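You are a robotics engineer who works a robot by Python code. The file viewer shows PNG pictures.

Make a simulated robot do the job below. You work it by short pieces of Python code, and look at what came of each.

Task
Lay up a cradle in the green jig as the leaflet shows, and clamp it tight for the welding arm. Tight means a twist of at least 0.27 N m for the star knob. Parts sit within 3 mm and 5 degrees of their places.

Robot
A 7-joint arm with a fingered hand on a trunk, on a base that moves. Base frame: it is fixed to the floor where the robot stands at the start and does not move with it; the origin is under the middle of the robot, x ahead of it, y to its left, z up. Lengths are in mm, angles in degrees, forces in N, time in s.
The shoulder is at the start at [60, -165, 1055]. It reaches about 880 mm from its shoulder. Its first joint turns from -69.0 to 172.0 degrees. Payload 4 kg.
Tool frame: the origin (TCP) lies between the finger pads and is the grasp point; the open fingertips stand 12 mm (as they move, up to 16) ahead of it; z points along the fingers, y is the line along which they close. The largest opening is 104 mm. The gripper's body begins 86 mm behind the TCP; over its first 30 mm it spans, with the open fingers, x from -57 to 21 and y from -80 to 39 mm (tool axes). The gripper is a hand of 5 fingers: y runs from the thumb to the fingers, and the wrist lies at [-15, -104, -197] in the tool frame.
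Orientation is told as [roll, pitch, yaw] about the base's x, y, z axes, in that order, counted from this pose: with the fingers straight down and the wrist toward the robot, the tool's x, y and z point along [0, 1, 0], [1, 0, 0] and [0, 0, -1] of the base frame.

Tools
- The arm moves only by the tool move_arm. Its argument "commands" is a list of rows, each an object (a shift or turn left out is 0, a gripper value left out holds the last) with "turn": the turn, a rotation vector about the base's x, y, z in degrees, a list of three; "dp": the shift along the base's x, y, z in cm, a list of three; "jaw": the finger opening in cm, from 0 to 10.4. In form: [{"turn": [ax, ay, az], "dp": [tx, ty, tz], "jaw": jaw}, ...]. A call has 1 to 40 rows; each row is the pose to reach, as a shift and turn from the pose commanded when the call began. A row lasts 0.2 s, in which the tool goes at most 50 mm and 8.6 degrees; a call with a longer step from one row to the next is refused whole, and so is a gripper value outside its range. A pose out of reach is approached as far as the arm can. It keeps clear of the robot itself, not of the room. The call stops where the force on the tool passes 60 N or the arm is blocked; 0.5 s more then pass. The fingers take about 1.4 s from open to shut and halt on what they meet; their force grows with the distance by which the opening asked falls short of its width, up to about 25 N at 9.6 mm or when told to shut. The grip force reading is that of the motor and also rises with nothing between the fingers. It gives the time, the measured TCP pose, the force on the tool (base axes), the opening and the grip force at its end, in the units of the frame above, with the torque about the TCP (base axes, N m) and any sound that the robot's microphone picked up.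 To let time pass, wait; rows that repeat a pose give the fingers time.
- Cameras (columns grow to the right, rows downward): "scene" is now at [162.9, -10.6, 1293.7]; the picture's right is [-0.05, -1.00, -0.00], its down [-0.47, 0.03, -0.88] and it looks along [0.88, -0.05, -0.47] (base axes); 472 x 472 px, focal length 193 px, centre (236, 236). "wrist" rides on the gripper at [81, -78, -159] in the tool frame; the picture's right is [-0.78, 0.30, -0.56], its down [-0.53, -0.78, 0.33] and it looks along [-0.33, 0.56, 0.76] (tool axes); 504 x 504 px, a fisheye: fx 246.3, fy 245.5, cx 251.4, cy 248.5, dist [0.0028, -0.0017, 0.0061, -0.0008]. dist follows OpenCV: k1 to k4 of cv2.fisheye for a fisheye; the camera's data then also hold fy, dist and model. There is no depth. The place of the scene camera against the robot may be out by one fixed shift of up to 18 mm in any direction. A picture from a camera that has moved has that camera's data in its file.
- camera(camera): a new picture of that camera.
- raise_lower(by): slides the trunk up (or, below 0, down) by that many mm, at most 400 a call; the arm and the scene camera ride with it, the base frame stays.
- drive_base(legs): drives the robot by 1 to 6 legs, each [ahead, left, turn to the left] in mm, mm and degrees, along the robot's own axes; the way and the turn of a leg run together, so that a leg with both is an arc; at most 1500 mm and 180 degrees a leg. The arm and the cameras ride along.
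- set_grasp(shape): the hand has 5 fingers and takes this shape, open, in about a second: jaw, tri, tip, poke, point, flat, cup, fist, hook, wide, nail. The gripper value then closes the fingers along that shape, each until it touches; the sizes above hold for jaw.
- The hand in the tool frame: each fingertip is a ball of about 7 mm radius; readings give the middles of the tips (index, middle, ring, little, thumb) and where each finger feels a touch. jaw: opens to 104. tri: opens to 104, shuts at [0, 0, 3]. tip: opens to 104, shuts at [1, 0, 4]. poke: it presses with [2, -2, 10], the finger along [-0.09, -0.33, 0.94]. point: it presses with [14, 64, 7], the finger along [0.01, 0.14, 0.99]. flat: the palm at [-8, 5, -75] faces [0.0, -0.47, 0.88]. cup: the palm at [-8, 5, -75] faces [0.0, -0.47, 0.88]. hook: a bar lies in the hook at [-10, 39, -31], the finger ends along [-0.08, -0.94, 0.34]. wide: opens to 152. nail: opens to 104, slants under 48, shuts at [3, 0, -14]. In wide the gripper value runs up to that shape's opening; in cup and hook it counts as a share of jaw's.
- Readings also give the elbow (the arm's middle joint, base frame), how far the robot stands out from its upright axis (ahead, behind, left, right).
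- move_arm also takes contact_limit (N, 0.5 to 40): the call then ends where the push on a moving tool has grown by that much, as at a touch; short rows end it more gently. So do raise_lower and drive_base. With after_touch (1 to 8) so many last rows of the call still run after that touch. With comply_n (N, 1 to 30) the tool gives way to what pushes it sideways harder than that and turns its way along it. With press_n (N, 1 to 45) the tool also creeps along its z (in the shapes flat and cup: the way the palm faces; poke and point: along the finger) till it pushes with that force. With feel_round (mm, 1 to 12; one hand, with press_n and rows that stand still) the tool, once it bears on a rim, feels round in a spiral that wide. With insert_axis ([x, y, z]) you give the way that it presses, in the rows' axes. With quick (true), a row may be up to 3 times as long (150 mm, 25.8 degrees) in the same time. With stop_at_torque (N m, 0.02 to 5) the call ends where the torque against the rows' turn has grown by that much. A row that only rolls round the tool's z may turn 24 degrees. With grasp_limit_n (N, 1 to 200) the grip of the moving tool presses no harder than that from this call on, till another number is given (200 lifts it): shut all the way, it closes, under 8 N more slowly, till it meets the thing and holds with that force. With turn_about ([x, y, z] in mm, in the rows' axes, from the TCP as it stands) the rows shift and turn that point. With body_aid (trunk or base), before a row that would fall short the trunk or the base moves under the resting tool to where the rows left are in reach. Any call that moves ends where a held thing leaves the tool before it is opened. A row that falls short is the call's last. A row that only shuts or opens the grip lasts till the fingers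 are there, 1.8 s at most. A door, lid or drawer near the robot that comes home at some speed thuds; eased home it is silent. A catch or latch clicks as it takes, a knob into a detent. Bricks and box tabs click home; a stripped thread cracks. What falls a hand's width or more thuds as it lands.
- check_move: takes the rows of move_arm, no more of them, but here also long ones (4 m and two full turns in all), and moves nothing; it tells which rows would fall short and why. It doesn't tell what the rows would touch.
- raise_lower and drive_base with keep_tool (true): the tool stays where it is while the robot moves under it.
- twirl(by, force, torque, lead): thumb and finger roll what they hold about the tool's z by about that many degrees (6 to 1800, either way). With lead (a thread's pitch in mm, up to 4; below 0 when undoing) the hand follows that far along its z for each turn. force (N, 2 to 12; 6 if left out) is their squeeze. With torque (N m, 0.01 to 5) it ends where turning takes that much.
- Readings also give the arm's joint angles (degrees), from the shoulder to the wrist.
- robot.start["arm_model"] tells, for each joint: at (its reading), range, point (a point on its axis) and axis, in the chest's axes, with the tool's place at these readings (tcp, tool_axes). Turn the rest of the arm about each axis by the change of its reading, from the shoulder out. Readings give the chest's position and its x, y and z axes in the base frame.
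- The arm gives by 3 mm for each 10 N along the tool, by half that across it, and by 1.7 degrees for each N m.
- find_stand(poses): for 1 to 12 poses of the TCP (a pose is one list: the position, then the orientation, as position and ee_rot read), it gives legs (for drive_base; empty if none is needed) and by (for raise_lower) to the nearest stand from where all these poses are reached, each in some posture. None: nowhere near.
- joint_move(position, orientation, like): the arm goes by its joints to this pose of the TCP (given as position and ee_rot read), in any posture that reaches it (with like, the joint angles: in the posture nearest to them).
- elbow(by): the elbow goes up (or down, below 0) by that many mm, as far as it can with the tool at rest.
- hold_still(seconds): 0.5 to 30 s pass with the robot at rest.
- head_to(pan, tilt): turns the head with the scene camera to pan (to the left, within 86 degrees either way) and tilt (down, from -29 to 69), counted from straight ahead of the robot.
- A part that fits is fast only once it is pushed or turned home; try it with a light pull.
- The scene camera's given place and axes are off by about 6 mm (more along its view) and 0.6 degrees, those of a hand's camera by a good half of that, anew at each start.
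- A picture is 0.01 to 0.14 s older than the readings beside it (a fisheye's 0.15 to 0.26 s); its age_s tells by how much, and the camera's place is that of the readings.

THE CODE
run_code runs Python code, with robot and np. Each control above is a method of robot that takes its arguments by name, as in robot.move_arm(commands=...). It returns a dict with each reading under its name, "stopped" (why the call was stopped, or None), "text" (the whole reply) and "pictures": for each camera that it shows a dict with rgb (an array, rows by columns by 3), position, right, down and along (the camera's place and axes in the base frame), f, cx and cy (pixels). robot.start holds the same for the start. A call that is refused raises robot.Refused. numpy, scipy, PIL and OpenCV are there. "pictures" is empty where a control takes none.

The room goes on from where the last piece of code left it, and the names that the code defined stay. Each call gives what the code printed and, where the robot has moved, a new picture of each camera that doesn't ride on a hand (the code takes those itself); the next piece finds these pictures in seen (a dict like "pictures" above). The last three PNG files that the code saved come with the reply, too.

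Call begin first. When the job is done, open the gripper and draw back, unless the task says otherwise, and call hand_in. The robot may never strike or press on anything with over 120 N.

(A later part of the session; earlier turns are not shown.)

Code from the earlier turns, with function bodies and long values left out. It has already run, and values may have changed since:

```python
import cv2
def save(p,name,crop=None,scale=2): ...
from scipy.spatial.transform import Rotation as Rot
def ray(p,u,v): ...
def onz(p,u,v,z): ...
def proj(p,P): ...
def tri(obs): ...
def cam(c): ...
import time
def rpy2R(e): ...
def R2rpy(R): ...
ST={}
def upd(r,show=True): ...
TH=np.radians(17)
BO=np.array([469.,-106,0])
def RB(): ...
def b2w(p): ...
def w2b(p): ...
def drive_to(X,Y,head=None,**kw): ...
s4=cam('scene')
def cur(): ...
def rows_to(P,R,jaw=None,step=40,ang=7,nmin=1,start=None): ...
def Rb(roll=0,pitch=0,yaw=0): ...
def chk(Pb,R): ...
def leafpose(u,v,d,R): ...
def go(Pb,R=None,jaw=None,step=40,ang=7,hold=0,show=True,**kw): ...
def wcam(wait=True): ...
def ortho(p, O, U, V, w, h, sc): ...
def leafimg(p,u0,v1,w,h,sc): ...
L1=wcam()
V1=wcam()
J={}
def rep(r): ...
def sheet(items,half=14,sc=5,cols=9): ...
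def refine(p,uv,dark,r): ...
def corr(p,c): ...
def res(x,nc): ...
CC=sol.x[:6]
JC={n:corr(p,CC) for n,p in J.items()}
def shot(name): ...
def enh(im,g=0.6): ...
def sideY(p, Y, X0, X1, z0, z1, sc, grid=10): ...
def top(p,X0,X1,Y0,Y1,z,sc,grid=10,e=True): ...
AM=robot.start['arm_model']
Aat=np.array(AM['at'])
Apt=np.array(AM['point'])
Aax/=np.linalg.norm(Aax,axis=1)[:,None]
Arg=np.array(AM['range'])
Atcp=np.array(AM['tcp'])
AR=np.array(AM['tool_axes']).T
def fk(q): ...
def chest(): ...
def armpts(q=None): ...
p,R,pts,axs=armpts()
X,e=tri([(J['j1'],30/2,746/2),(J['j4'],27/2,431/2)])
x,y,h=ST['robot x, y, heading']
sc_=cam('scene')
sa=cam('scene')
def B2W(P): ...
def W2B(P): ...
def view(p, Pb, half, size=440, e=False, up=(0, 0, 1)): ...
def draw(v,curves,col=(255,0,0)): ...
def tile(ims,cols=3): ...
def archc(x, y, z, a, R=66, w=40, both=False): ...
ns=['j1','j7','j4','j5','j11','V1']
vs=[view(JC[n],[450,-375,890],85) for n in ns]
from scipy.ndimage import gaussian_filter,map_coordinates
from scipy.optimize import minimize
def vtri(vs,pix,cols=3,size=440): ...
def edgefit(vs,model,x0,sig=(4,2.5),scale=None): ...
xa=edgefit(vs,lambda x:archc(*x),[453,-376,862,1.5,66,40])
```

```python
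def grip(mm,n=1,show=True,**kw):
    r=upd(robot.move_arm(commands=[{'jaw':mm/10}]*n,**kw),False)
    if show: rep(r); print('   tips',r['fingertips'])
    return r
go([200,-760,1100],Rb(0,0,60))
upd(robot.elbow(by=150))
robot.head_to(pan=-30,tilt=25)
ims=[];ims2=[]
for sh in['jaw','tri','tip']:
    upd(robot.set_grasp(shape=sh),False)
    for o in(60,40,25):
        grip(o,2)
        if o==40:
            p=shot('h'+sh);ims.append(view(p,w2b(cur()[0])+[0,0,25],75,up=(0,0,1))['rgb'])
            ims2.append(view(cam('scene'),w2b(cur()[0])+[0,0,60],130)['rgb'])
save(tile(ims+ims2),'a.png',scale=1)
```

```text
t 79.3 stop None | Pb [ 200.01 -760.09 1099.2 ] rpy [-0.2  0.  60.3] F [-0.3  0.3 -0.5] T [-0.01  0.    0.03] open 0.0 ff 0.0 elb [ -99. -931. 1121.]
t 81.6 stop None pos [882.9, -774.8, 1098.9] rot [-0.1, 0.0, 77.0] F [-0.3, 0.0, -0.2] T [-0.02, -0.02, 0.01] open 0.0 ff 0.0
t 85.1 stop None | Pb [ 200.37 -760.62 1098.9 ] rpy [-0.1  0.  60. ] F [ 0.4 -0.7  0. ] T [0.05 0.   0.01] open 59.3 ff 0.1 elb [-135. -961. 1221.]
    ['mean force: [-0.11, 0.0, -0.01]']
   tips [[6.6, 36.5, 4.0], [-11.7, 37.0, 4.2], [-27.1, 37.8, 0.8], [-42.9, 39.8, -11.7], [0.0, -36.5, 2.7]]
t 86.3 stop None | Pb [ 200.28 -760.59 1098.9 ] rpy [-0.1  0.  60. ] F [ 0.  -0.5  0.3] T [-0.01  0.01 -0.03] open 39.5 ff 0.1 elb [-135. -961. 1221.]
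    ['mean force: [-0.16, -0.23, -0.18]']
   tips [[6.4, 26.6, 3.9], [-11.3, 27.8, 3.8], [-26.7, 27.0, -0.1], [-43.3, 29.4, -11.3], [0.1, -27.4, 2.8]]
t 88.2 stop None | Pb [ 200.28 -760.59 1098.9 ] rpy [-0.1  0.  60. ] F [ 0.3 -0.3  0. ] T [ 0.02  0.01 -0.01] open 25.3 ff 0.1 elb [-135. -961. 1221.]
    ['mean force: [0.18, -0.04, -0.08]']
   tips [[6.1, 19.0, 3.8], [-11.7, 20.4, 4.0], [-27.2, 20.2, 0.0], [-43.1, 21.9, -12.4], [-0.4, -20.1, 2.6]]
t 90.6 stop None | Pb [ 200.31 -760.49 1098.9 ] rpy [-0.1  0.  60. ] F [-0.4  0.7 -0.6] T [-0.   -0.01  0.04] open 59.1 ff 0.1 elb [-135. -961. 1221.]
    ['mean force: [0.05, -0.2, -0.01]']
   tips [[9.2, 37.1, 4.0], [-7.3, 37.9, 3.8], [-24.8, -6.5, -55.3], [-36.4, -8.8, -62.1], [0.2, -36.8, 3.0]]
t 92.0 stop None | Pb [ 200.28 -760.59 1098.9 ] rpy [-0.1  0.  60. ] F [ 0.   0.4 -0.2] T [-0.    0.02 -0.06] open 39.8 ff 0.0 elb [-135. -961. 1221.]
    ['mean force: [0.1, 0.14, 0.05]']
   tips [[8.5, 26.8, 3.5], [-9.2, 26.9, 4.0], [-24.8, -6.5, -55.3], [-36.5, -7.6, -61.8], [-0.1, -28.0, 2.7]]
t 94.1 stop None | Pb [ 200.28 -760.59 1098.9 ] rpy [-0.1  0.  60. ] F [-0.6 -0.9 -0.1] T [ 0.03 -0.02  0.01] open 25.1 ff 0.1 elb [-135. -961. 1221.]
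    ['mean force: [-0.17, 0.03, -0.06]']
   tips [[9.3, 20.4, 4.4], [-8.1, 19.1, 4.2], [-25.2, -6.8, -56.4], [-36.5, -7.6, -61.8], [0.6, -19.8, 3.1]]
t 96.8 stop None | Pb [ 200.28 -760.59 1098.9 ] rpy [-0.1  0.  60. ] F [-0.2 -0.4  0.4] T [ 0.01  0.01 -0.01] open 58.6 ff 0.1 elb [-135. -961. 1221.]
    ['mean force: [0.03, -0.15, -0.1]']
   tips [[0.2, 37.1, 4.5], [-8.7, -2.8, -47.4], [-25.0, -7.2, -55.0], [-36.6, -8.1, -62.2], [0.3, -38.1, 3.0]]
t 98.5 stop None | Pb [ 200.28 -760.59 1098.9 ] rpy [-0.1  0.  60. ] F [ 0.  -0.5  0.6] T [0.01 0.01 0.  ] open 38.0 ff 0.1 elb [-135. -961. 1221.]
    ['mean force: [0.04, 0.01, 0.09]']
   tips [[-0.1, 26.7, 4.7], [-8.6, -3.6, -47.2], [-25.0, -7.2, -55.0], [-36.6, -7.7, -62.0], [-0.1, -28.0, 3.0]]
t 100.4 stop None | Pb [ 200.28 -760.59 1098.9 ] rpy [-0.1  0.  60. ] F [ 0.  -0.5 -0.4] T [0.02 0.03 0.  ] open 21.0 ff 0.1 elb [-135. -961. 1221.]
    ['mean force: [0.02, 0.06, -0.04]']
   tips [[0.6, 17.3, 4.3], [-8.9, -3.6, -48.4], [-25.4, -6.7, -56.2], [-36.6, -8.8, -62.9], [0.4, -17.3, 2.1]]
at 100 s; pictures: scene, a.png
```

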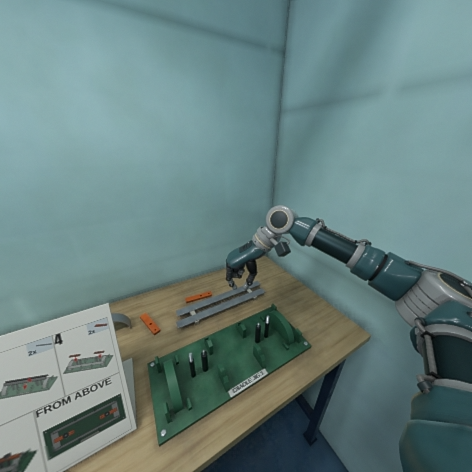

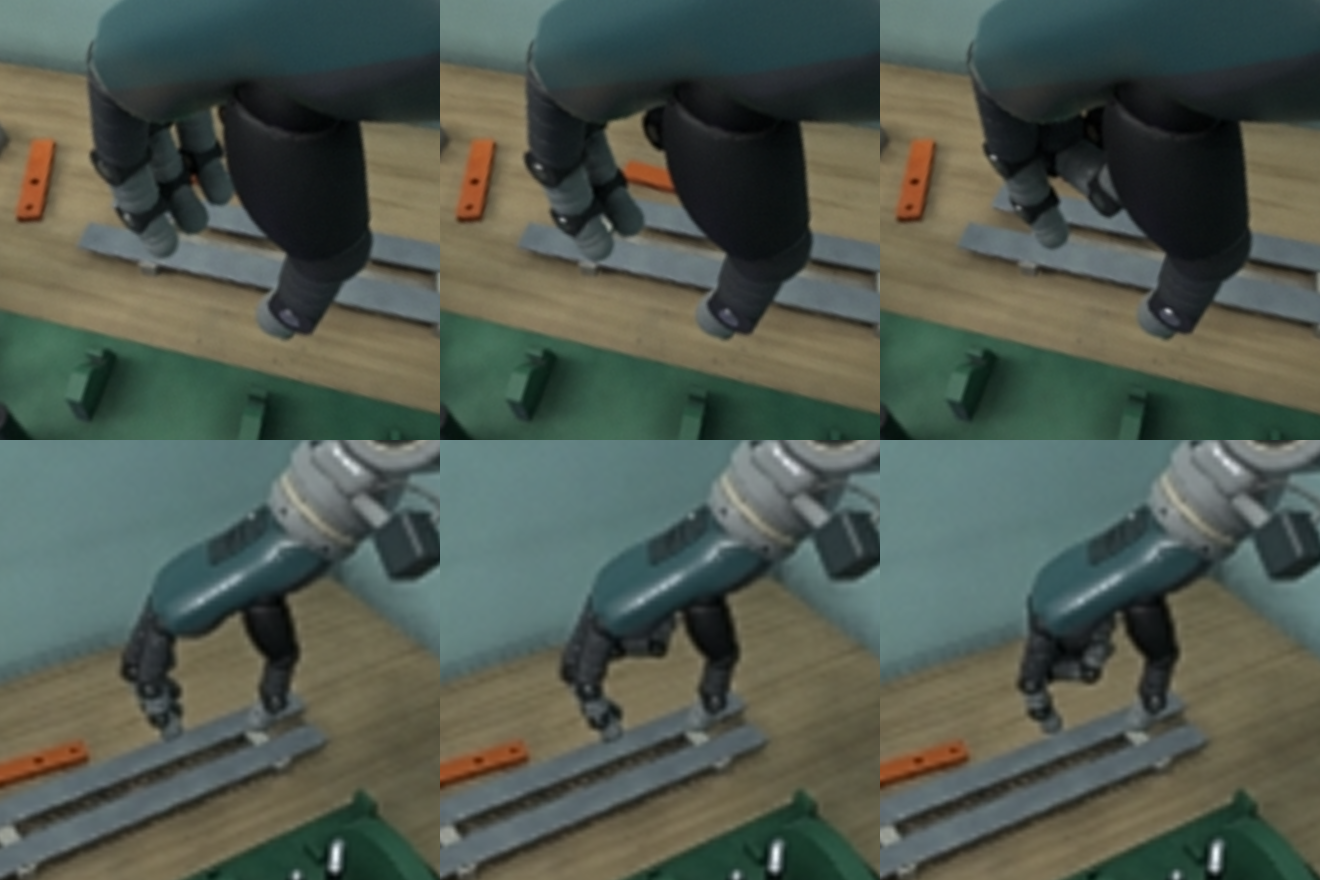

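```python
def ik(Pc,Rc,q0,it=60):
    q=np.array(q0,float)
    for _ in range(it):
        p,R,pts,axs=fk(q)
        e=np.concatenate([(Pc-p)/300,cv2.Rodrigues(Rc@R.T)[0].ravel()])
        if np.linalg.norm(e)<2e-3: return q,True
        Jm=np.vstack([np.cross(axs,p-pts).T/300,axs.T])
        dq=Jm.T@np.linalg.solve(Jm@Jm.T+1e-3*np.eye(6),e)
        dq*=min(1,.5/np.abs(dq).max())
        q=np.clip(q+np.degrees(dq),Arg[:,0]+2,Arg[:,1]-2)
    return q,False
# obstacles (bench frame)
yy=np.linspace(-441,-24,43)
LP=np.array([[129+143*t,y,866+266*t] for t in np.linspace(0,1,20) for y in yy]+[[235+50*t,y,1060-198*t] for t in np.linspace(0,1,12) for y in yy])
def spheres(p,R,pts,axs):
    S=[]
    for a,b,r in[(pts[1],pts[3],55),(pts[3],pts[4],48),(pts[4],pts[5],38),(pts[5]-axs[5]*25,pts[5]+axs[5]*25,46),(pts[5],p+R@[-15,-35,-105],40)]:
        for t in np.linspace(0,1,9): S.append([*(a+(b-a)*t),r])
    S.append([*(p+R@[92,-86,-172]),32])
    return np.array(S)
def clear(S):
    d=np.linalg.norm(S[:,None,:3]-LP[None],axis=2).min(1)-S[:,3]
    over=S[:,0]>-S[:,3]
    return dict(leaf=round(d.min()),back=round((612-S[:,0]-S[:,3]).min()),right=round((S[:,1]+1197-S[:,3]).min()),table=round(np.min(np.where(over,S[:,2]-862-S[:,3],999))))
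def nowclear():
    p,R,pts,axs=armpts();return clear(spheres(W2B(p),RB().T@R,W2B(pts),axs@RB()))
print(nowclear())
rng=np.random.default_rng(0)
def sols(Pb,rpy,base,n=25,seeds=None):
    X,Y,h,zc=base;C=Rot.from_euler('z',h,degrees=True).as_matrix();c=np.array([X,Y,zc])
    Rt=rpy2R(rpy) if len(np.shape(rpy))==1 else rpy
    out=[]
    for i in range(n):
        q0=rng.uniform(Arg[:,0],Arg[:,1])*.6+np.array([20,70,0,70,60,-40,0])*.4 if seeds is None else seeds[i%len(seeds)]+rng.normal(0,15,7)*(i>=len(seeds))
        q,ok=ik(C.T@(np.array(Pb)-c),C.T@Rt,q0)
        if ok:
            p,R,pts,axs=fk(q);cl=clear(spheres(C@p+c,C@R,pts@C.T+c,axs@C.T))
            out.append((min(cl.values()),cl,q.round(),(C@pts[3]+c).round(),np.minimum(q-Arg[:,0],Arg[:,1]-q).min().round()))
    return sorted(out,key=lambda o:-o[0])
t0=time.time()
for base in[(-230,-480,0,1300),(-230,-600,30,1300),(-200,-600,45,1250),(-200,-550,45,1400),(-200,-650,60,1300),(-200,-400,45,1400)]:
    for rpy in[(0,0,1.5),(20,0,1.5)]:
        s_=sols([451,-377,929],rpy,base)
        print(base,rpy,len(s_),s_[0][1:] if s_ else None,[o[0] for o in s_[::3]])
print(time.time()-t0)
```

```text
{'leaf': 329, 'back': 378, 'right': 182, 'table': 302}
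(-230, -480, 0, 1300) (0, 0, 1.5) 20 ({'leaf': 13, 'back': 156, 'right': 501, 'table': 132}, array([  96.,  -10., -145.,   57.,  -97.,   34.,  -95.]), array([ 162., -572., 1319.]), np.float64(2.0)) [13, -8, -14, -29, -29, -30, -32]
(-230, -480, 0, 1300) (20, 0, 1.5) 16 ({'leaf': 27, 'back': 155, 'right': 501, 'table': 121}, array([  96.,   -1., -145.,   64.,   67.,  -15.,  108.]), array([ 169., -623., 1320.]), np.float64(2.0)) [27, 21, 21, 21, 15, 0]
(-230, -600, 30, 1300) (0, 0, 1.5) 23 ({'leaf': 13, 'back': 156, 'right': 432, 'table': 132}, array([ 76.,  27., -98.,  67.,  45., -64.,  85.]), array([ 233., -678., 1225.]), np.float64(49.0)) [13, 2, -3, -13, -17, -26, -27, -28]
(-230, -600, 30, 1300) (20, 0, 1.5) 22 ({'leaf': 27, 'back': 155, 'right': 418, 'table': 121}, array([  83.,   35., -113.,   76.,   45.,  -41.,  107.]), array([ 240., -724., 1258.]), np.float64(34.0)) [27, 23, 22, 21, 21, 21, 0, -6]
(-200, -600, 45, 1250) (0, 0, 1.5) 22 ({'leaf': 16, 'back': 156, 'right': 470, 'table': 84}, array([ 33.,  25., -14.,  90.,   2., -93.,  49.]), array([ 185., -642., 1001.]), np.float64(22.0)) [16, 15, 14, 13, 13, -7, -32, -35]
(-200, -600, 45, 1250) (20, 0, 1.5) 17 ({'leaf': 27, 'back': 155, 'right': 384, 'table': 121}, array([ 78.,  62., -98.,  97.,  40., -54., 107.]), array([ 283., -758., 1212.]), np.float64(47.0)) [27, 22, 21, 18, -5, -29]
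(-200, -550, 45, 1400) (0, 0, 1.5) 16 ({'leaf': 13, 'back': 156, 'right': 470, 'table': 132}, array([ 53.,  51., -82.,  81.,  29., -62.,  95.]), array([ 265., -672., 1266.]), np.float64(53.0)) [13, 13, 10, 6, -29, -35]
(-200, -550, 45, 1400) (20, 0, 1.5) 18 ({'leaf': 36, 'back': 155, 'right': 511, 'table': 121}, array([  88.,   48., -145.,   85.,   14.,  -32.,  156.]), array([ 296., -631., 1376.]), np.float64(2.0)) [36, 23, 22, 21, 21, -1]
(-200, -650, 60, 1300) (0, 0, 1.5) 19 ({'leaf': 14, 'back': 156, 'right': 463, 'table': 132}, array([ 104.,   54., -143.,   88.,   56.,  -54.,  114.]), array([ 305., -635., 1335.]), np.float64(4.0)) [14, 13, 13, 13, 13, -6, -30]
(-200, -650, 60, 1300) (20, 0, 1.5) 18 ({'leaf': 31, 'back': 155, 'right': 405, 'table': 121}, array([  76.,   72., -106.,   95.,   34.,  -49.,  120.]), array([ 303., -737., 1266.]), np.float64(41.0)) [31, 25, 24, 21, 21, -10]
(-200, -400, 45, 1400) (0, 0, 1.5) 23 ({'leaf': 16, 'back': 156, 'right': 573, 'table': 132}, array([  91.,   64., -145.,   93., -153.,   42.,  -57.]), array([ 282., -569., 1387.]), np.float64(2.0)) [16, 13, 13, -13, -21, -27, -29, -33]
(-200, -400, 45, 1400) (20, 0, 1.5) 18 ({'leaf': 32, 'back': 155, 'right': 482, 'table': 121}, array([ 40.,  77., -85.,  92.,  11., -27., 124.]), array([ 231., -660., 1332.]), np.float64(48.0)) [32, 24, 22, 21, -14, -29]
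7.9963672161102295
at 100 s; pictures: none, as the robot has not moved
```

```python
X,e=tri([(JC['V1'],290/2-.25,606/2-.25),(JC['j10'],476/2-.25,151/2-.25),(JC['j11'],525/2-.25,219/2-.25),(JC['j5'],726/2-.25,167/2-.25),(JC['j6'],746/2-.25,233/2-.25),(corr(L1,CC),740/2-.25,290/2-.25)]);print(w2b(X),e)
print(rpy2R([20,0,0])@np.array([-15,-104,-197]),rpy2R([-20,0,0])@np.array([-15,-104,-197]))
def archgrasp(x,y,z,yaw,roll,rad=65,dz=2):
    R=rpy2R([roll,0,yaw]); return np.array([x,y,z])-R[:,2]*(rad+dz),R
for base in[(-230,-600,30,1300),(-200,-600,45,1300),(-230,-560,45,1350),(-260,-600,20,1300)]:
    for nm,(P,R) in dict(pick=archgrasp(451.3,-377,862,1.5,22),L=archgrasp(166,-534,872,90,22),Lm=archgrasp(166,-534,872,-90,22),R=archgrasp(166,-904,872,90,22),Rm=archgrasp(166,-904,872,-90,22)).items():
        s_=sols(P,R,base,n=16); s_=[o for o in s_ if o[2][4]>-20] 
        s2=sorted(s_,key=lambda o:-o[4])
        print(base,nm,len(s_),s2[0][1:] if s_ else None,[o[0] for o in s_[::3]])
```

```text
[ 272.18 -439.65 1127.21] [array([-1.2,  1.7]), array([ 0.1, -0.3]), array([ 0.7, -0.7]), array([-0.2,  1.1]), array([0.8, 0.3]), array([-0.9,  0. ])]
[-104.    -81.47  179.99] [-104.     53.28  190.25]
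(-230, -600, 30, 1300) pick 9 ({'leaf': 40, 'back': 154, 'right': 369, 'table': 114}, array([ 62.,  41., -80.,  79.,  36., -48.,  91.]), array([ 214., -773., 1178.]), np.float64(64.0)) [42, 34, 32]
(-230, -600, 30, 1300) L 9 ({'leaf': 88, 'back': 270, 'right': 239, 'table': 124}, array([ 15.,  52., -25., 106.,  90., -73., -29.]), array([  98., -903., 1099.]), np.float64(38.0)) [88, 88, 88]
(-230, -600, 30, 1300) Lm 1 ({'leaf': 64, 'back': 326, 'right': 432, 'table': 124}, array([  76.,   26., -113.,  119.,   74., -113., -133.]), array([ 231., -674., 1219.]), np.float64(2.0)) [64]
(-230, -600, 30, 1300) R 10 ({'leaf': 432, 'back': 274, 'right': 124, 'table': 124}, array([ -1., 103., -58.,  84., -17.,  65.,  70.]), array([  79., -994., 1362.]), np.float64(44.0)) [124, 124, 124, 123]
(-230, -600, 30, 1300) Rm 4 ({'leaf': 342, 'back': 419, 'right': 140, 'table': 124}, array([   8.,  103.,  -76.,  141.,   21.,  -83., -159.]), array([   67., -1002.,  1360.]), np.float64(3.0)) [124, 102]
(-200, -600, 45, 1300) pick 11 ({'leaf': 35, 'back': 154, 'right': 386, 'table': 114}, array([ 17.,  39., -13.,  95.,  20., -65.,  67.]), array([ 174., -756., 1052.]), np.float64(49.0)) [51, 33, 33, 22]
(-200, -600, 45, 1300) L 10 ({'leaf': 88, 'back': 273, 'right': 243, 'table': 124}, array([ 27.,  89., -64., 118., 119., -33., -40.]), array([ 209., -899., 1285.]), np.float64(26.0)) [88, 88, 69, 56]
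(-200, -600, 45, 1300) Lm 2 ({'leaf': 64, 'back': 276, 'right': 470, 'table': 124}, array([  71.,   40., -111.,  129.,   75., -113., -120.]), array([ 281., -634., 1207.]), np.float64(2.0)) [64]
(-200, -600, 45, 1300) R 14 ({'leaf': 371, 'back': 266, 'right': 130, 'table': 124}, array([ -4., 110., -90.,  88.,  16.,  64.,  39.]), array([ 191., -898., 1399.]), np.float64(37.0)) [124, 124, 124, 123, 123]
(-200, -600, 45, 1300) Rm 0 None []
(-230, -560, 45, 1350) pick 8 ({'leaf': 37, 'back': 154, 'right': 385, 'table': 114}, array([ 20.,  53., -32.,  86.,  28., -48.,  79.]), array([ 178., -757., 1158.]), np.float64(58.0)) [37, 33, -16]
(-230, -560, 45, 1350) L 10 ({'leaf': 88, 'back': 274, 'right': 280, 'table': 124}, array([-24.,  46.,  15., 107.,  89., -75., -41.]), array([  50., -862., 1133.]), np.float64(37.0)) [88, 88, 88, 57]
(-230, -560, 45, 1350) Lm 4 ({'leaf': 64, 'back': 316, 'right': 479, 'table': 124}, array([  59.,   49., -107.,  126.,   59., -112., -130.]), array([ 241., -663., 1225.]), np.float64(3.0)) [64, 64]
(-230, -560, 45, 1350) R 13 ({'leaf': 384, 'back': 265, 'right': 130, 'table': 124}, array([-20.,  98., -78.,  68.,  20.,  73.,  38.]), array([ 176., -862., 1377.]), np.float64(42.0)) [124, 124, 124, 123, 123]
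(-230, -560, 45, 1350) Rm 9 ({'leaf': 335, 'back': 387, 'right': 278, 'table': 124}, array([  -9.,  102.,  -88.,  129.,    8.,  -67., -130.]), array([ 170., -864., 1403.]), np.float64(15.0)) [124, 124, 124]
(-260, -600, 20, 1300) pick 11 ({'leaf': 37, 'back': 154, 'right': 396, 'table': 114}, array([ 66.,  24., -81.,  62.,  42., -44.,  78.]), array([ 166., -746., 1173.]), np.float64(47.0)) [37, 35, 33, 32]
(-260, -600, 20, 1300) L 5 ({'leaf': 88, 'back': 275, 'right': 249, 'table': 124}, array([  80.,   51., -109.,   95.,  128.,  -44.,  -45.]), array([ 147., -893., 1255.]), np.float64(36.0)) [88, 88]
(-260, -600, 20, 1300) Lm 0 None []
(-260, -600, 20, 1300) R 9 ({'leaf': 458, 'back': 284, 'right': 104, 'table': 124}, array([  3.,  80., -25.,  76., 126., -84., -84.]), array([  -14., -1038.,  1238.]), np.float64(31.0)) [124, 124, 109]
(-260, -600, 20, 1300) Rm 8 ({'leaf': 337, 'back': 418, 'right': 237, 'table': 124}, array([ -30.,   22.,   21.,  136.,  -12., -101.,  107.]), array([-236., -905., 1021.]), np.float64(8.0)) [124, 124, 124]
at 100 s; pictures: none, as the robot has not moved
```

```python
def drive_to(X,Y,hb=0,**kw):
    x,y,h=ST['robot x, y, heading']
    head=np.degrees(TH)+hb
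    t=b2w([X,Y,0]); d=t[:2]-[x,y]
    c,s_=np.cos(np.radians(h)),np.sin(np.radians(h))
    legs=[]
    if np.linalg.norm(d)>3: legs.append([float(c*d[0]+s_*d[1]),float(-s_*d[0]+c*d[1]),0])
    if abs(head-h)>1: legs.append([0,0,float(head-h)])
    r=upd(robot.drive_base(legs=legs,**kw),False); rep(r)
    x,y,h=r['robot x, y, heading']; print('base in bench',w2b([x,y,0]),h-np.degrees(TH),'chest z',r['chest position'][2],nowclear())
    return r
def G(P,R=None,**kw):
    if R is not None: R=RB()@(rpy2R(R) if len(np.shape(R))==1 else R)
    r=go(P,R,**kw); print('    q',ST['joint angles'],nowclear()); return r
upd(robot.set_grasp(shape='tri'),False)
rep(upd(robot.raise_lower(by=100),False))
drive_to(-230,-590,30,keep_tool=True)
G([380,-620,1120],[22,0,1.5])
G([451,-560,1030],[22,0,1.5],jaw=66)
robot.head_to(pan=-10,tilt=30)
save(shot('a1'),'a.png');save(cam('scene'),'b.png')
```

```text
t 103.1 stop None | Pb [ 200.67 -761.02 1197.3 ] rpy [-0.1  0.  60. ] F [ 0.2 -0.1  0.4] T [0.   0.04 0.  ] open 98.7 ff 0.1 elb [-137. -959. 1320.]
t 110.7 stop None | Pb [ 198.26 -759.66 1199.  ] rpy [-0.1  0.  60.2] F [ 0.1 -0.  -0.3] T [0.02 0.02 0.02] open 98.7 ff 0.1 elb [  -98. -1041.  1343.]
base in bench [-228.89 -589.96    0.  ] 30.0 chest z 1334.1 {'leaf': 362, 'back': 379, 'right': 100, 'table': 404}
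t 113.0 stop None | Pb [ 382.65 -620.7  1119.8 ] rpy [22.   0.1  1.5] F [-0.6 -0.3 -0.8] T [ 0.04 -0.   -0.01] open 98.7 ff 0.0 elb [ 101. -973. 1328.]
    q [73.4, 87.4, -79.1, 118.3, 58.6, -51.6, 77.7] {'leaf': 212, 'back': 225, 'right': 164, 'table': 311}
t 114.3 stop None | Pb [ 449.95 -558.56 1031.3 ] rpy [21.9  0.1  1.7] F [ 0.1 -1.  -0.4] T [-0.   -0.01  0.01] open 66.2 ff 0.1 elb [ 172. -905. 1292.]
    q [72.4, 69.9, -88.4, 99.4, 49.6, -43.5, 83.1] {'leaf': 129, 'back': 158, 'right': 237, 'table': 223}
at 116 s; pictures: scene, a.png, b.png
```

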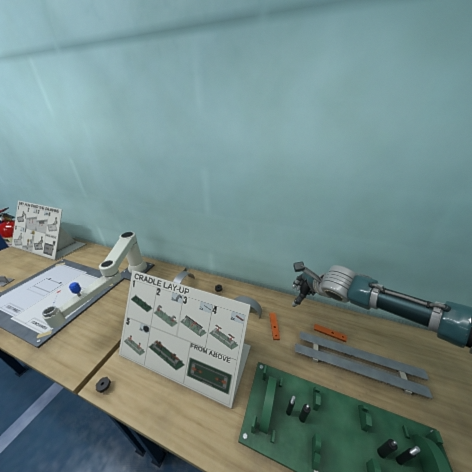

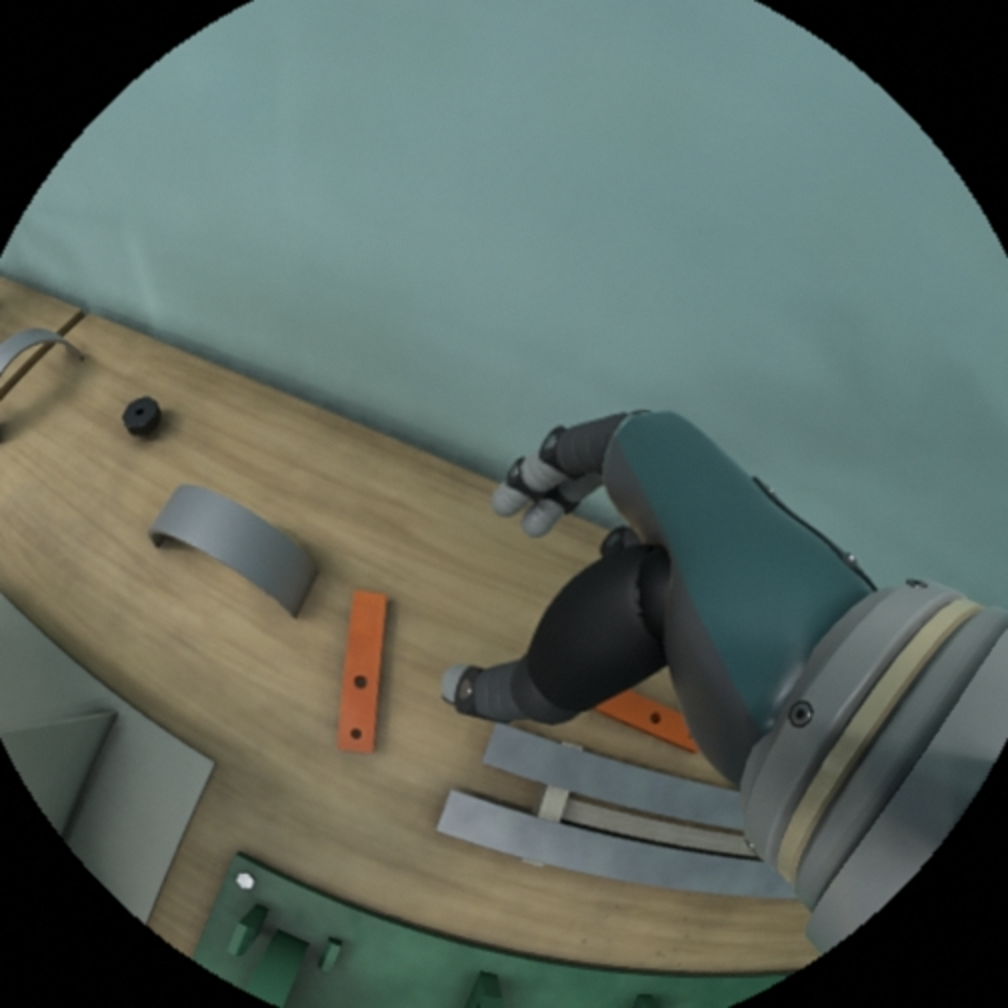

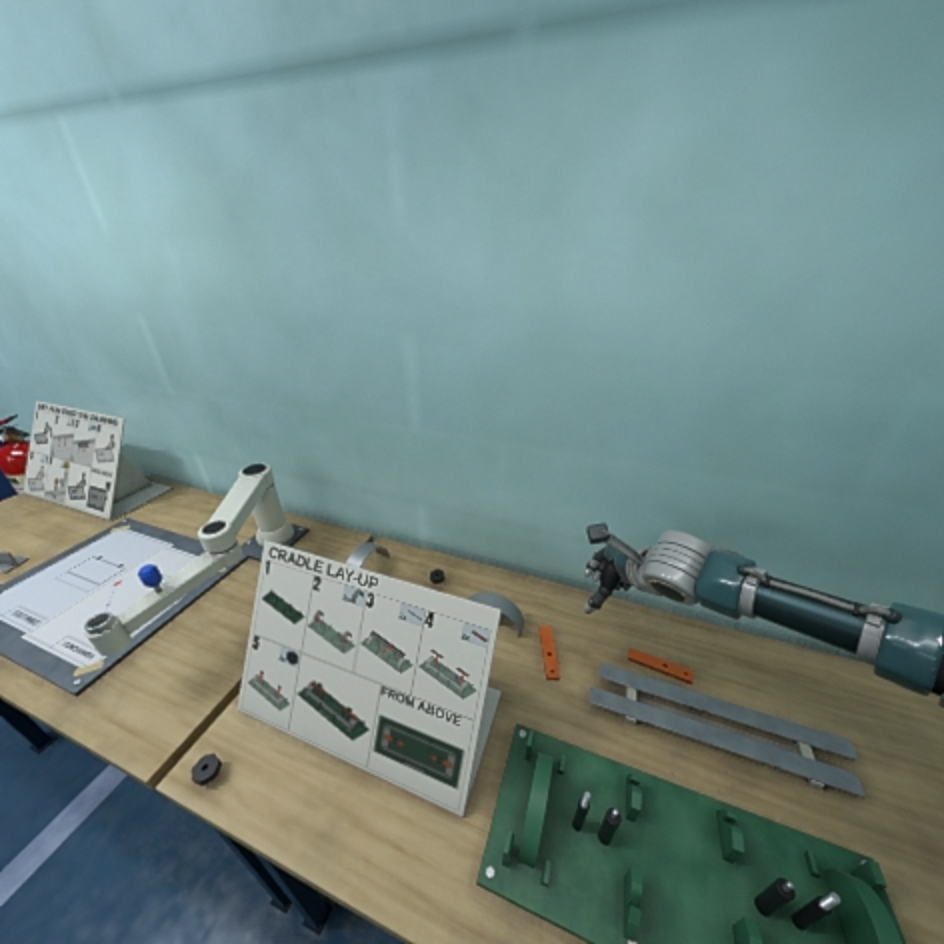

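```python
P,R=archgrasp(451.3,-377.2,861.8,1.6,22)
G(P-R[:,2]*45+[0,-40,15],R)
shot('a2')
G(P-R[:,2]*45,R,step=15)
shot('a3')
vs=[view(JC[n],[450,-375,890],85) for n in ['a1','a2','a3','j4','j7','j11']]
xa2=edgefit(vs,lambda x:archc(*x),xa,sig=(2.5,));print(xa,xa2)
save(tile([draw(v,archc(*xa2)) for v in vs]),'a.png',scale=1)
save(JC['a3'],'b.png')
```

```text
t 117.2 stop None | Pb [ 453.79 -456.73  981.8 ] rpy [21.9 -0.1  1.5] F [-1.1 -0.3  0.7] T [-0.02  0.01  0.  ] open 67.1 ff 0.0 elb [ 211. -824. 1248.]
    q [67.7, 52.9, -86.8, 89.1, 40.0, -46.4, 92.1] {'leaf': 70, 'back': 154, 'right': 320, 'table': 174}
t 118.7 stop None | Pb [ 451.77 -420.25  964.7 ] rpy [22.4  0.3  1.6] F [ 0.6 -1.   1. ] T [-0.02 -0.04  0.01] open 67.1 ff 0.0 elb [ 219. -791. 1236.]
    q [66.5, 46.8, -87.2, 84.0, 37.9, -46.0, 94.4] {'leaf': 42, 'back': 154, 'right': 353, 'table': 154}
[ 451.3  -377.17  861.82    1.6    66.78   40.  ] [ 451.38 -378.34  861.95    2.43   66.73   40.  ]
at 119 s; pictures: scene, a.png, b.png
```

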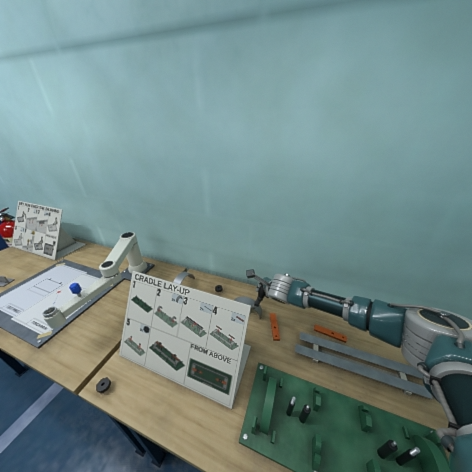

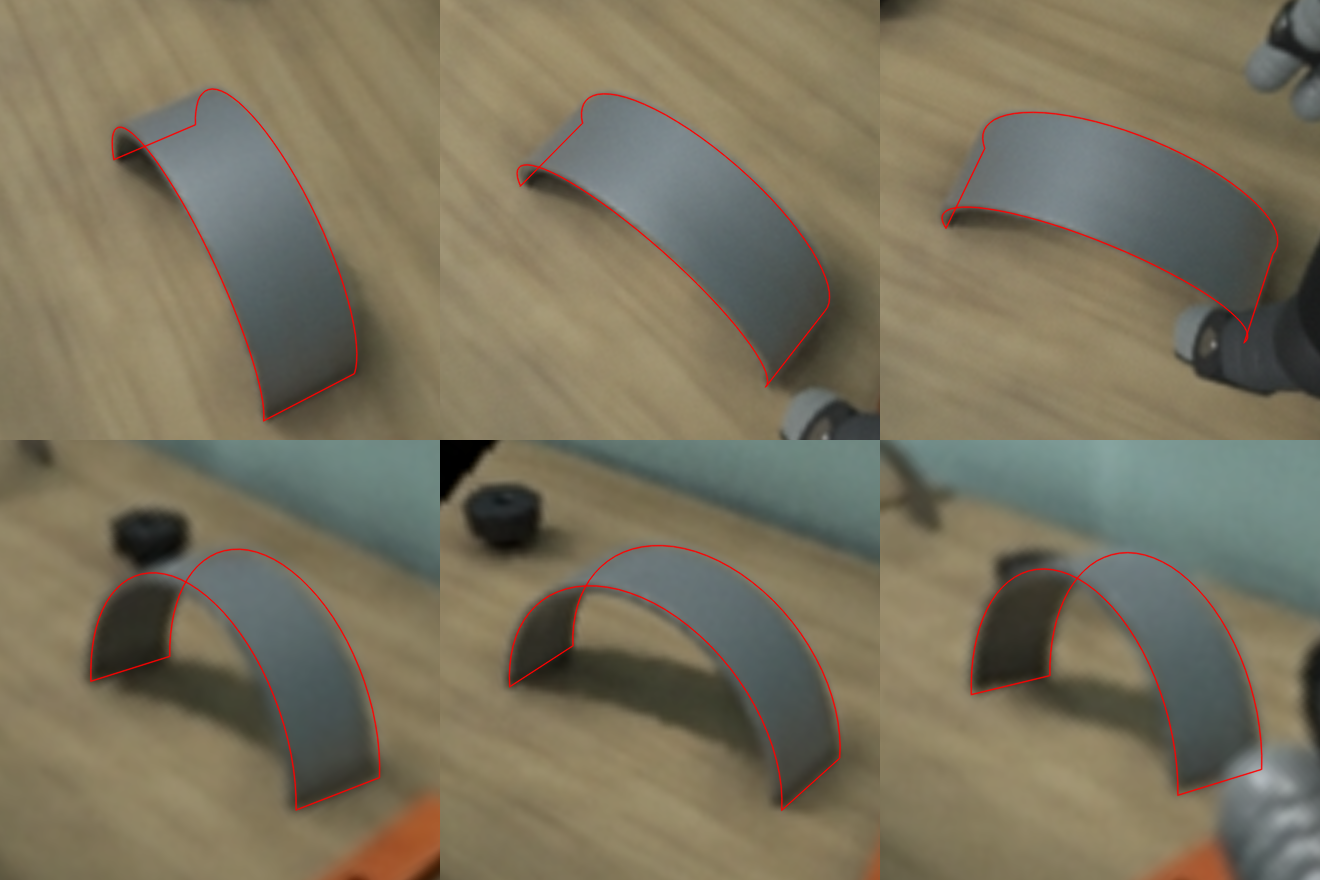

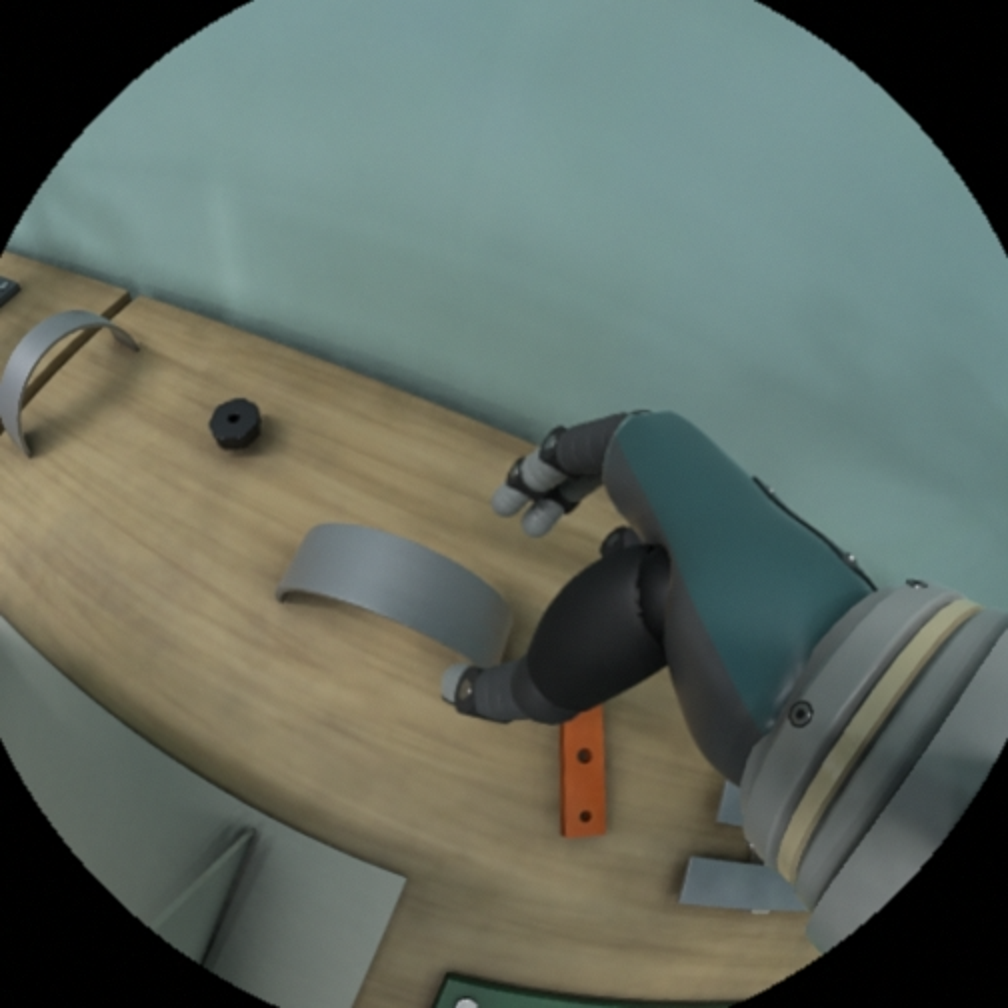

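```python
vs=[view(JC[n],[450,-375,890],85) for n in ['a1','a2','a3']]
xa3=edgefit(vs,lambda x:archc(*x,66.8,40),xa2[:4],sig=(2.5,));print(xa3)
for n,uv in[('a1',(360,681)),('a1',(356,734)),('a3',(584,755)),('a3',(585,816)),('a1',(655,718))]:
    u=refine(JC[n],(uv[0]/2-.25,uv[1]/2-.25),True,5);print(n,w2b(onz(JC[n],*u,870)))
u=refine(JC['a1'],(245/2,880/2),False,6);print(w2b(onz(JC['a1'],*u,876)))
u=refine(JC['a3'],(466/2,1003/2),False,1) if 0 else None
save(tile([draw(v,archc(*xa3,66.8,40,True)) for v in vs]),'a.png',scale=1)
```

```text
[ 451.78 -378.57  860.94    2.61]
a1 [ 413.33 -509.27  870.  ]
a1 [ 379.06 -521.1   870.  ]
a3 [ 413.05 -508.53  870.  ]
a3 [ 379.22 -520.46  870.  ]
a1 [ 465.38 -722.62  870.  ]
[ 251.86 -494.47  876.  ]
at 119 s; pictures: a.png
```

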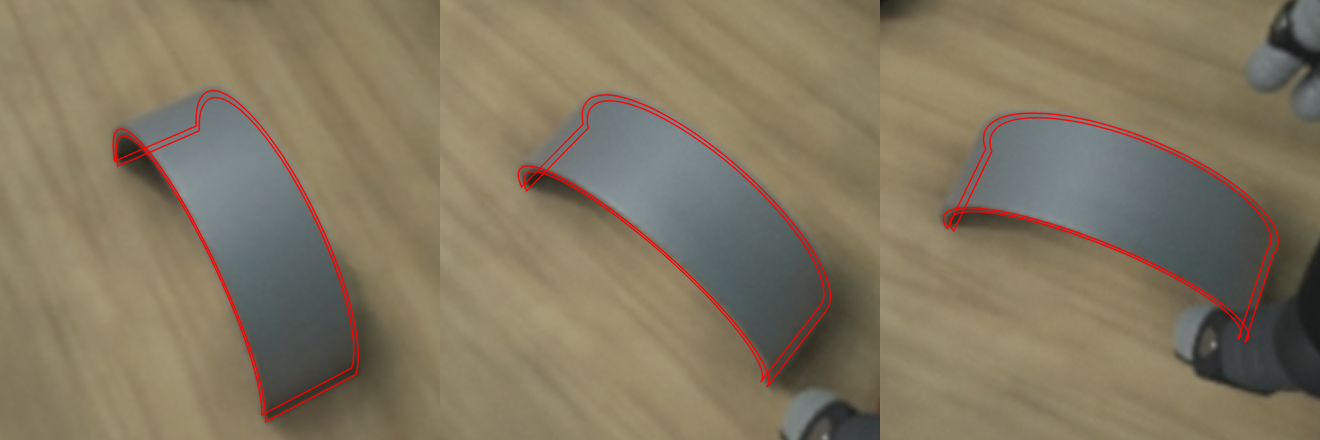

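```python
P,R=archgrasp(451.6,-378.4,861.5,2.5,22)
G(P,R,step=10,jaw=60,contact_limit=4)
G(P,R)
shot('a4')
grip(44,2)
r=grip(0,3,grasp_limit_n=18)
print(r['text'])
shot('a5')
save(tile([view(JC[n],P,70,size=600)['rgb'] for n in['a4','a5']],2),'a.png',scale=1)
```

```text
t 121.6 stop None | Pb [ 450.34 -403.39  922.6 ] rpy [22.1 -0.1  2.7] F [ 0.2 -0.6 -0.1] T [-0.01 -0.01 -0.03] open 60.0 ff 0.1 elb [ 214. -765. 1212.]
    q [62.6, 41.9, -87.0, 77.6, 33.8, -42.5, 95.5] {'leaf': 42, 'back': 155, 'right': 377, 'table': 113}
t 122.2 stop None | Pb [ 454.83 -403.41  922.5 ] rpy [21.6 -0.2  2.5] F [-0.6 -0.5 -0.2] T [-0.02 -0.03  0.  ] open 60.0 ff 0.1 elb [ 216. -764. 1214.]
    q [63.0, 41.6, -87.1, 77.0, 34.3, -42.7, 94.7] {'leaf': 42, 'back': 152, 'right': 379, 'table': 114}
t 124.2 stop None | Pb [ 454.58 -403.54  922.3 ] rpy [21.6 -0.2  2.5] F [ 0.2  0.7 -0.3] T [ 0.    0.01 -0.01] open 44.0 ff 0.0 elb [ 216. -764. 1214.]
    ['mean force: [0.03, 0.0, -0.03]']
   tips [[7.8, 29.4, 4.0], [-9.0, 29.4, 4.3], [-24.8, -6.9, -54.5], [-37.4, -7.8, -61.7], [0.3, -29.9, 3.1]]
t 125.8 stop None | Pb [ 454.55 -403.63  922.3 ] rpy [21.5 -0.2  2.5] F [-1.  -1.1 -0.5] T [ 0.    0.04 -0.01] open 33.4 ff 18.0 elb [ 215. -763. 1209.]
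    ['mean force: [0.1, -0.04, 0.13]', 'touch: [[9.1, 19.7, 3.0], [-8.4, 20.0, 4.1], -, -, [-0.3, -20.0, 3.3]]']
   tips [[8.5, 25.0, 3.9], [-7.9, 24.9, 4.2], [-25.1, -8.3, -64.2], [-36.5, -7.1, -68.8], [0.2, -25.5, 2.6]]
time_s: 125.8
position: [1021.7, -359.1, 922.3]
ee_rot: [21.5, -0.2, 19.5]
ft_force: [-0.6, -1.3, -0.5]
mean force: [0.1, -0.04, 0.13]
ft_torque: [-0.01, 0.04, -0.01]
opening: 33.4
finger_force: 18.0
shape: tri
fingertips: [[8.5, 25.0, 3.9], [-7.9, 24.9, 4.2], [-25.1, -8.3, -64.2], [-36.5, -7.1, -68.8], [0.2, -25.5, 2.6]]
touch: [[9.1, 19.7, 3.0], [-8.4, 20.0, 4.1], -, -, [-0.3, -20.0, 3.3]]
joint angles: [62.9, 41.5, -87.1, 76.9, 34.3, -42.7, 94.8]
elbow: [897.8, -772.3, 1208.6]
joints allow a turn about the tool's z of: [90.0, -100.0]
trunk travel left (down, up): [-828.0, 82.0]
robot x, y, heading: [422.6, -737.1, 47.0]
stands out: [734.0, 240.0, 240.0, 448.0]
chest position: [426.5, -734.5, 1333.3]
chest axes: [[0.6838, 0.7297, -0.0029], [-0.7297, 0.6838, 0.0029], [0.0041, 0.0002, 1.0]]
head pan, tilt: [-10.0, 30.0]
at 126 s; pictures: scene, a.png
```

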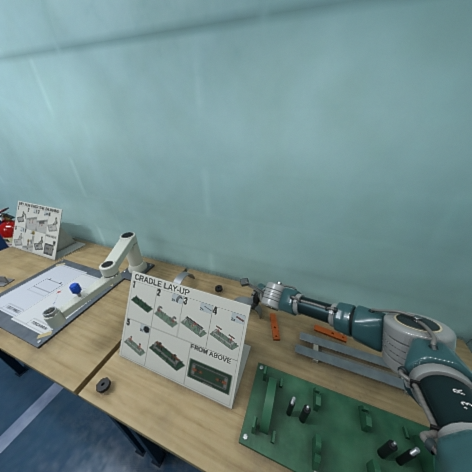

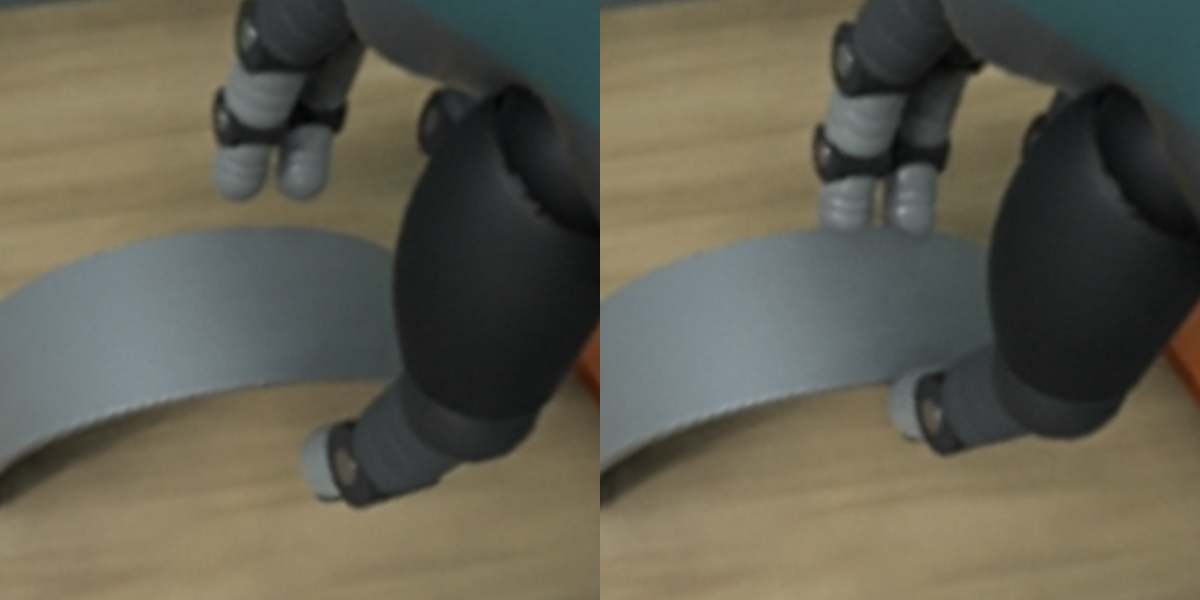

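```python
def Pb(): return w2b(cur()[0])
def Rn(): return RB().T@cur()[1]
def G(P,R=None,hold=2,q=True,**kw):
    if R is not None: R=RB()@(rpy2R(R) if len(np.shape(R))==1 else R)
    r=go(P,R,hold=hold,**kw)
    if q: print('    q',ST['joint angles'],nowclear())
    return r
def D(d,turn=(0,0,0),n=1,hold=2,jaw=None,show=True,**kw):
    d=RB()@np.array(d,float);t=RB()@np.array(turn,float)
    rows=[{'dp':[float(x) for x in d*i/n/10],'turn':[float(x) for x in t*i/n]} for i in range(1,n+1)]
    if jaw is not None:
        for r in rows: r['jaw']=jaw/10
    r=upd(robot.move_arm(commands=rows+[rows[-1]]*hold,**kw),False)
    if show: rep(r)
    return r
def mf(r):
    for l in r['text'].split('\n'):
        if l.startswith('mean force'): return RB().T@np.array(eval(l.split(':')[1]))
    return RB().T@np.array(r['ft_force'])
D([0,0,15],n=4,hold=4)
D([0,-30,45],n=5,hold=2)
D([0,-140,20],n=7,hold=4);print(nowclear())
shot('a6');save(JC['a6'],'a.png')
```

```text
t 128.0 stop None | Pb [ 453.73 -403.91  937.1 ] rpy [21.4 -0.2  2.6] F [-0.4  0.5 -2.5] T [-0.05  0.01  0.  ] open 33.0 ff 17.8 elb [ 220. -769. 1224.]
    ['mean force: [-0.2, -0.11, -2.13]', 'touch: [[8.8, 20.0, 3.8], [-8.9, 19.6, 3.7], -, -, [-0.4, -20.2, 3.3]]']
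t 130.0 stop stopped in row 7: the held thing left the tool; the commanded pose is now the measured one | Pb [ 452.64 -433.48  983.7 ] rpy [21.7  0.1  2.6] F [ 0.7 -0.2  0.1] T [0.02 0.01 0.03] open 8.3 ff 0.1 elb [ 218. -805. 1247.]
    ['mean force: [-0.05, 0.07, 0.49]', 'stopped in row 7: the held thing left the tool; the commanded pose is now the measured one']
t 132.7 stop None | Pb [ 452.37 -572.89 1002.1 ] rpy [21.7  0.1  2.6] F [-0.8 -0.9 -1. ] T [ 0.03 -0.01  0.  ] open 0.0 ff 18.0 elb [ 169. -909. 1282.]
    ['mean force: [-0.11, -0.15, 0.14]']
{'leaf': 127, 'back': 152, 'right': 235, 'table': 194}
at 133 s; pictures: scene, a.png
```

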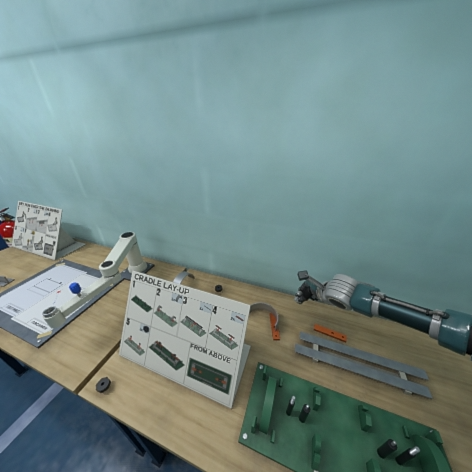

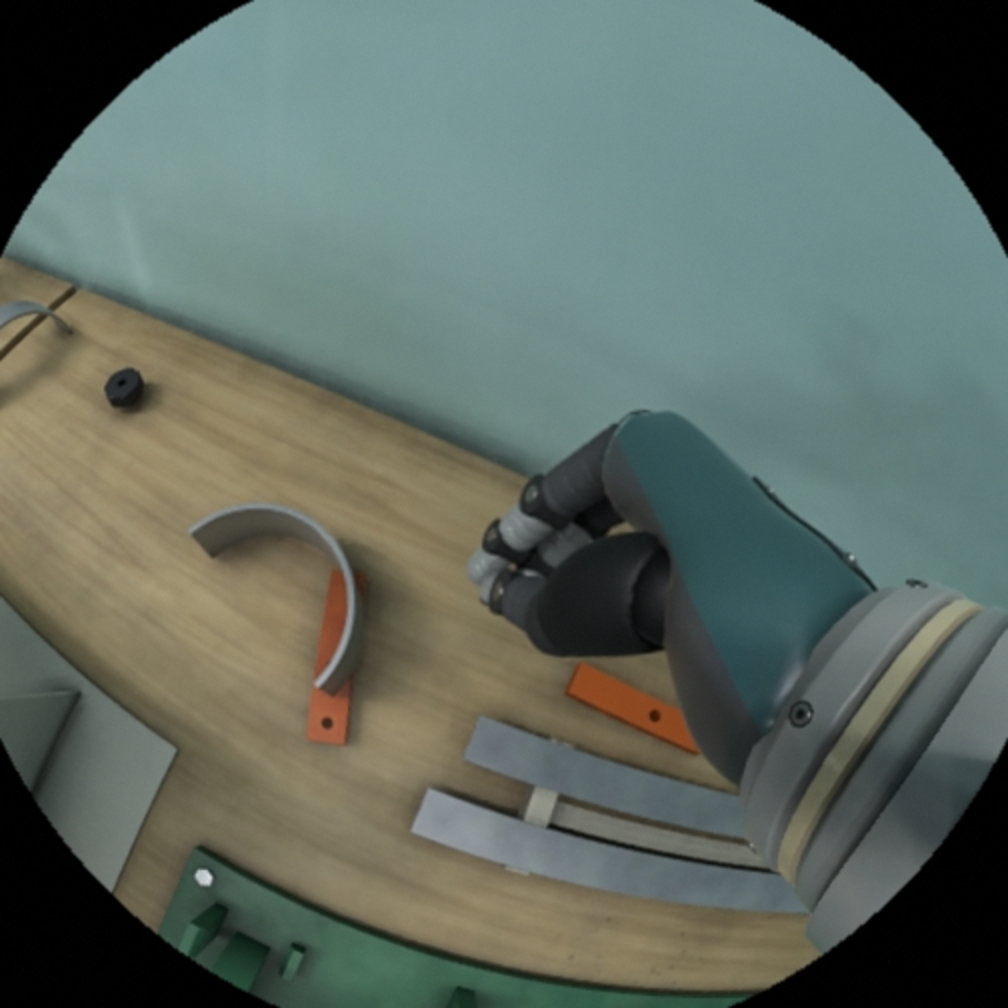

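```python
class Stop(Exception): pass
_D=D
def D(*a,ok=False,**kw):
    r=_D(*a,**kw)
    if r['stopped'] and not ok: raise Stop(r['stopped'])
    return r
_G=G
def G(*a,ok=False,**kw):
    r=_G(*a,**kw)
    if (r['stopped'] or 'out of reach' in r['text']) and not ok: raise Stop(str(r['stopped']))
    return r
G([470,-560,1000],[10,0,30]);shot('b1')
G([450,-540,990],[0,0,70]);shot('b2')
G([430,-620,980],[10,-10,50]);shot('b3')
vs=[view(JC[n],[455,-465,880],90) for n in ['a6','b1','b2','b3']]
save(tile([v['rgb'] for v in vs]+[top(JC['a6'],370,546,-560,-384,870,2.5,20,False),top(JC['b2'],370,546,-560,-384,870,2.5,20,False)]),'a.png',scale=1)
```

```text
t 134.9 stop None | Pb [ 471.81 -559.59 1001.2 ] rpy [10.2 -0.3 30. ] F [ 0.9  0.1 -0.4] T [-0.03 -0.02  0.  ] open 0.0 ff 18.3 elb [ 190. -876. 1288.]
    ['mean force: [0.21, 0.38, 0.44]']
    q [73.7, 64.0, -90.7, 84.2, 75.7, -36.2, 29.4] {'leaf': 119, 'back': 116, 'right': 266, 'table': 202}
t 137.2 stop None | Pb [ 449.65 -541.42  990.6 ] rpy [-0.1  0.1 70.3] F [-1.6  0.3  0.2] T [-0.02  0.01  0.01] open 0.0 ff 18.2 elb [ 201. -856. 1270.]
    ['mean force: [0.01, -0.17, 0.14]']
    q [70.6, 59.7, -85.4, 76.9, 102.8, -42.9, -33.3] {'leaf': 130, 'back': 122, 'right': 286, 'table': 195}
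t 139.3 stop None | Pb [ 429.97 -619.48  979.8 ] rpy [  9.7 -10.   49.9] F [0.1 0.7 0.1] T [-0.03  0.02 -0.01] open 0.0 ff 17.2 elb [ 145. -937. 1277.]
    ['mean force: [-0.73, -0.26, -0.16]']
    q [57.8, 75.3, -81.1, 87.2, 115.4, -24.3, -29.6] {'leaf': 196, 'back': 153, 'right': 206, 'table': 173}
at 140 s; pictures: scene, a.png
```

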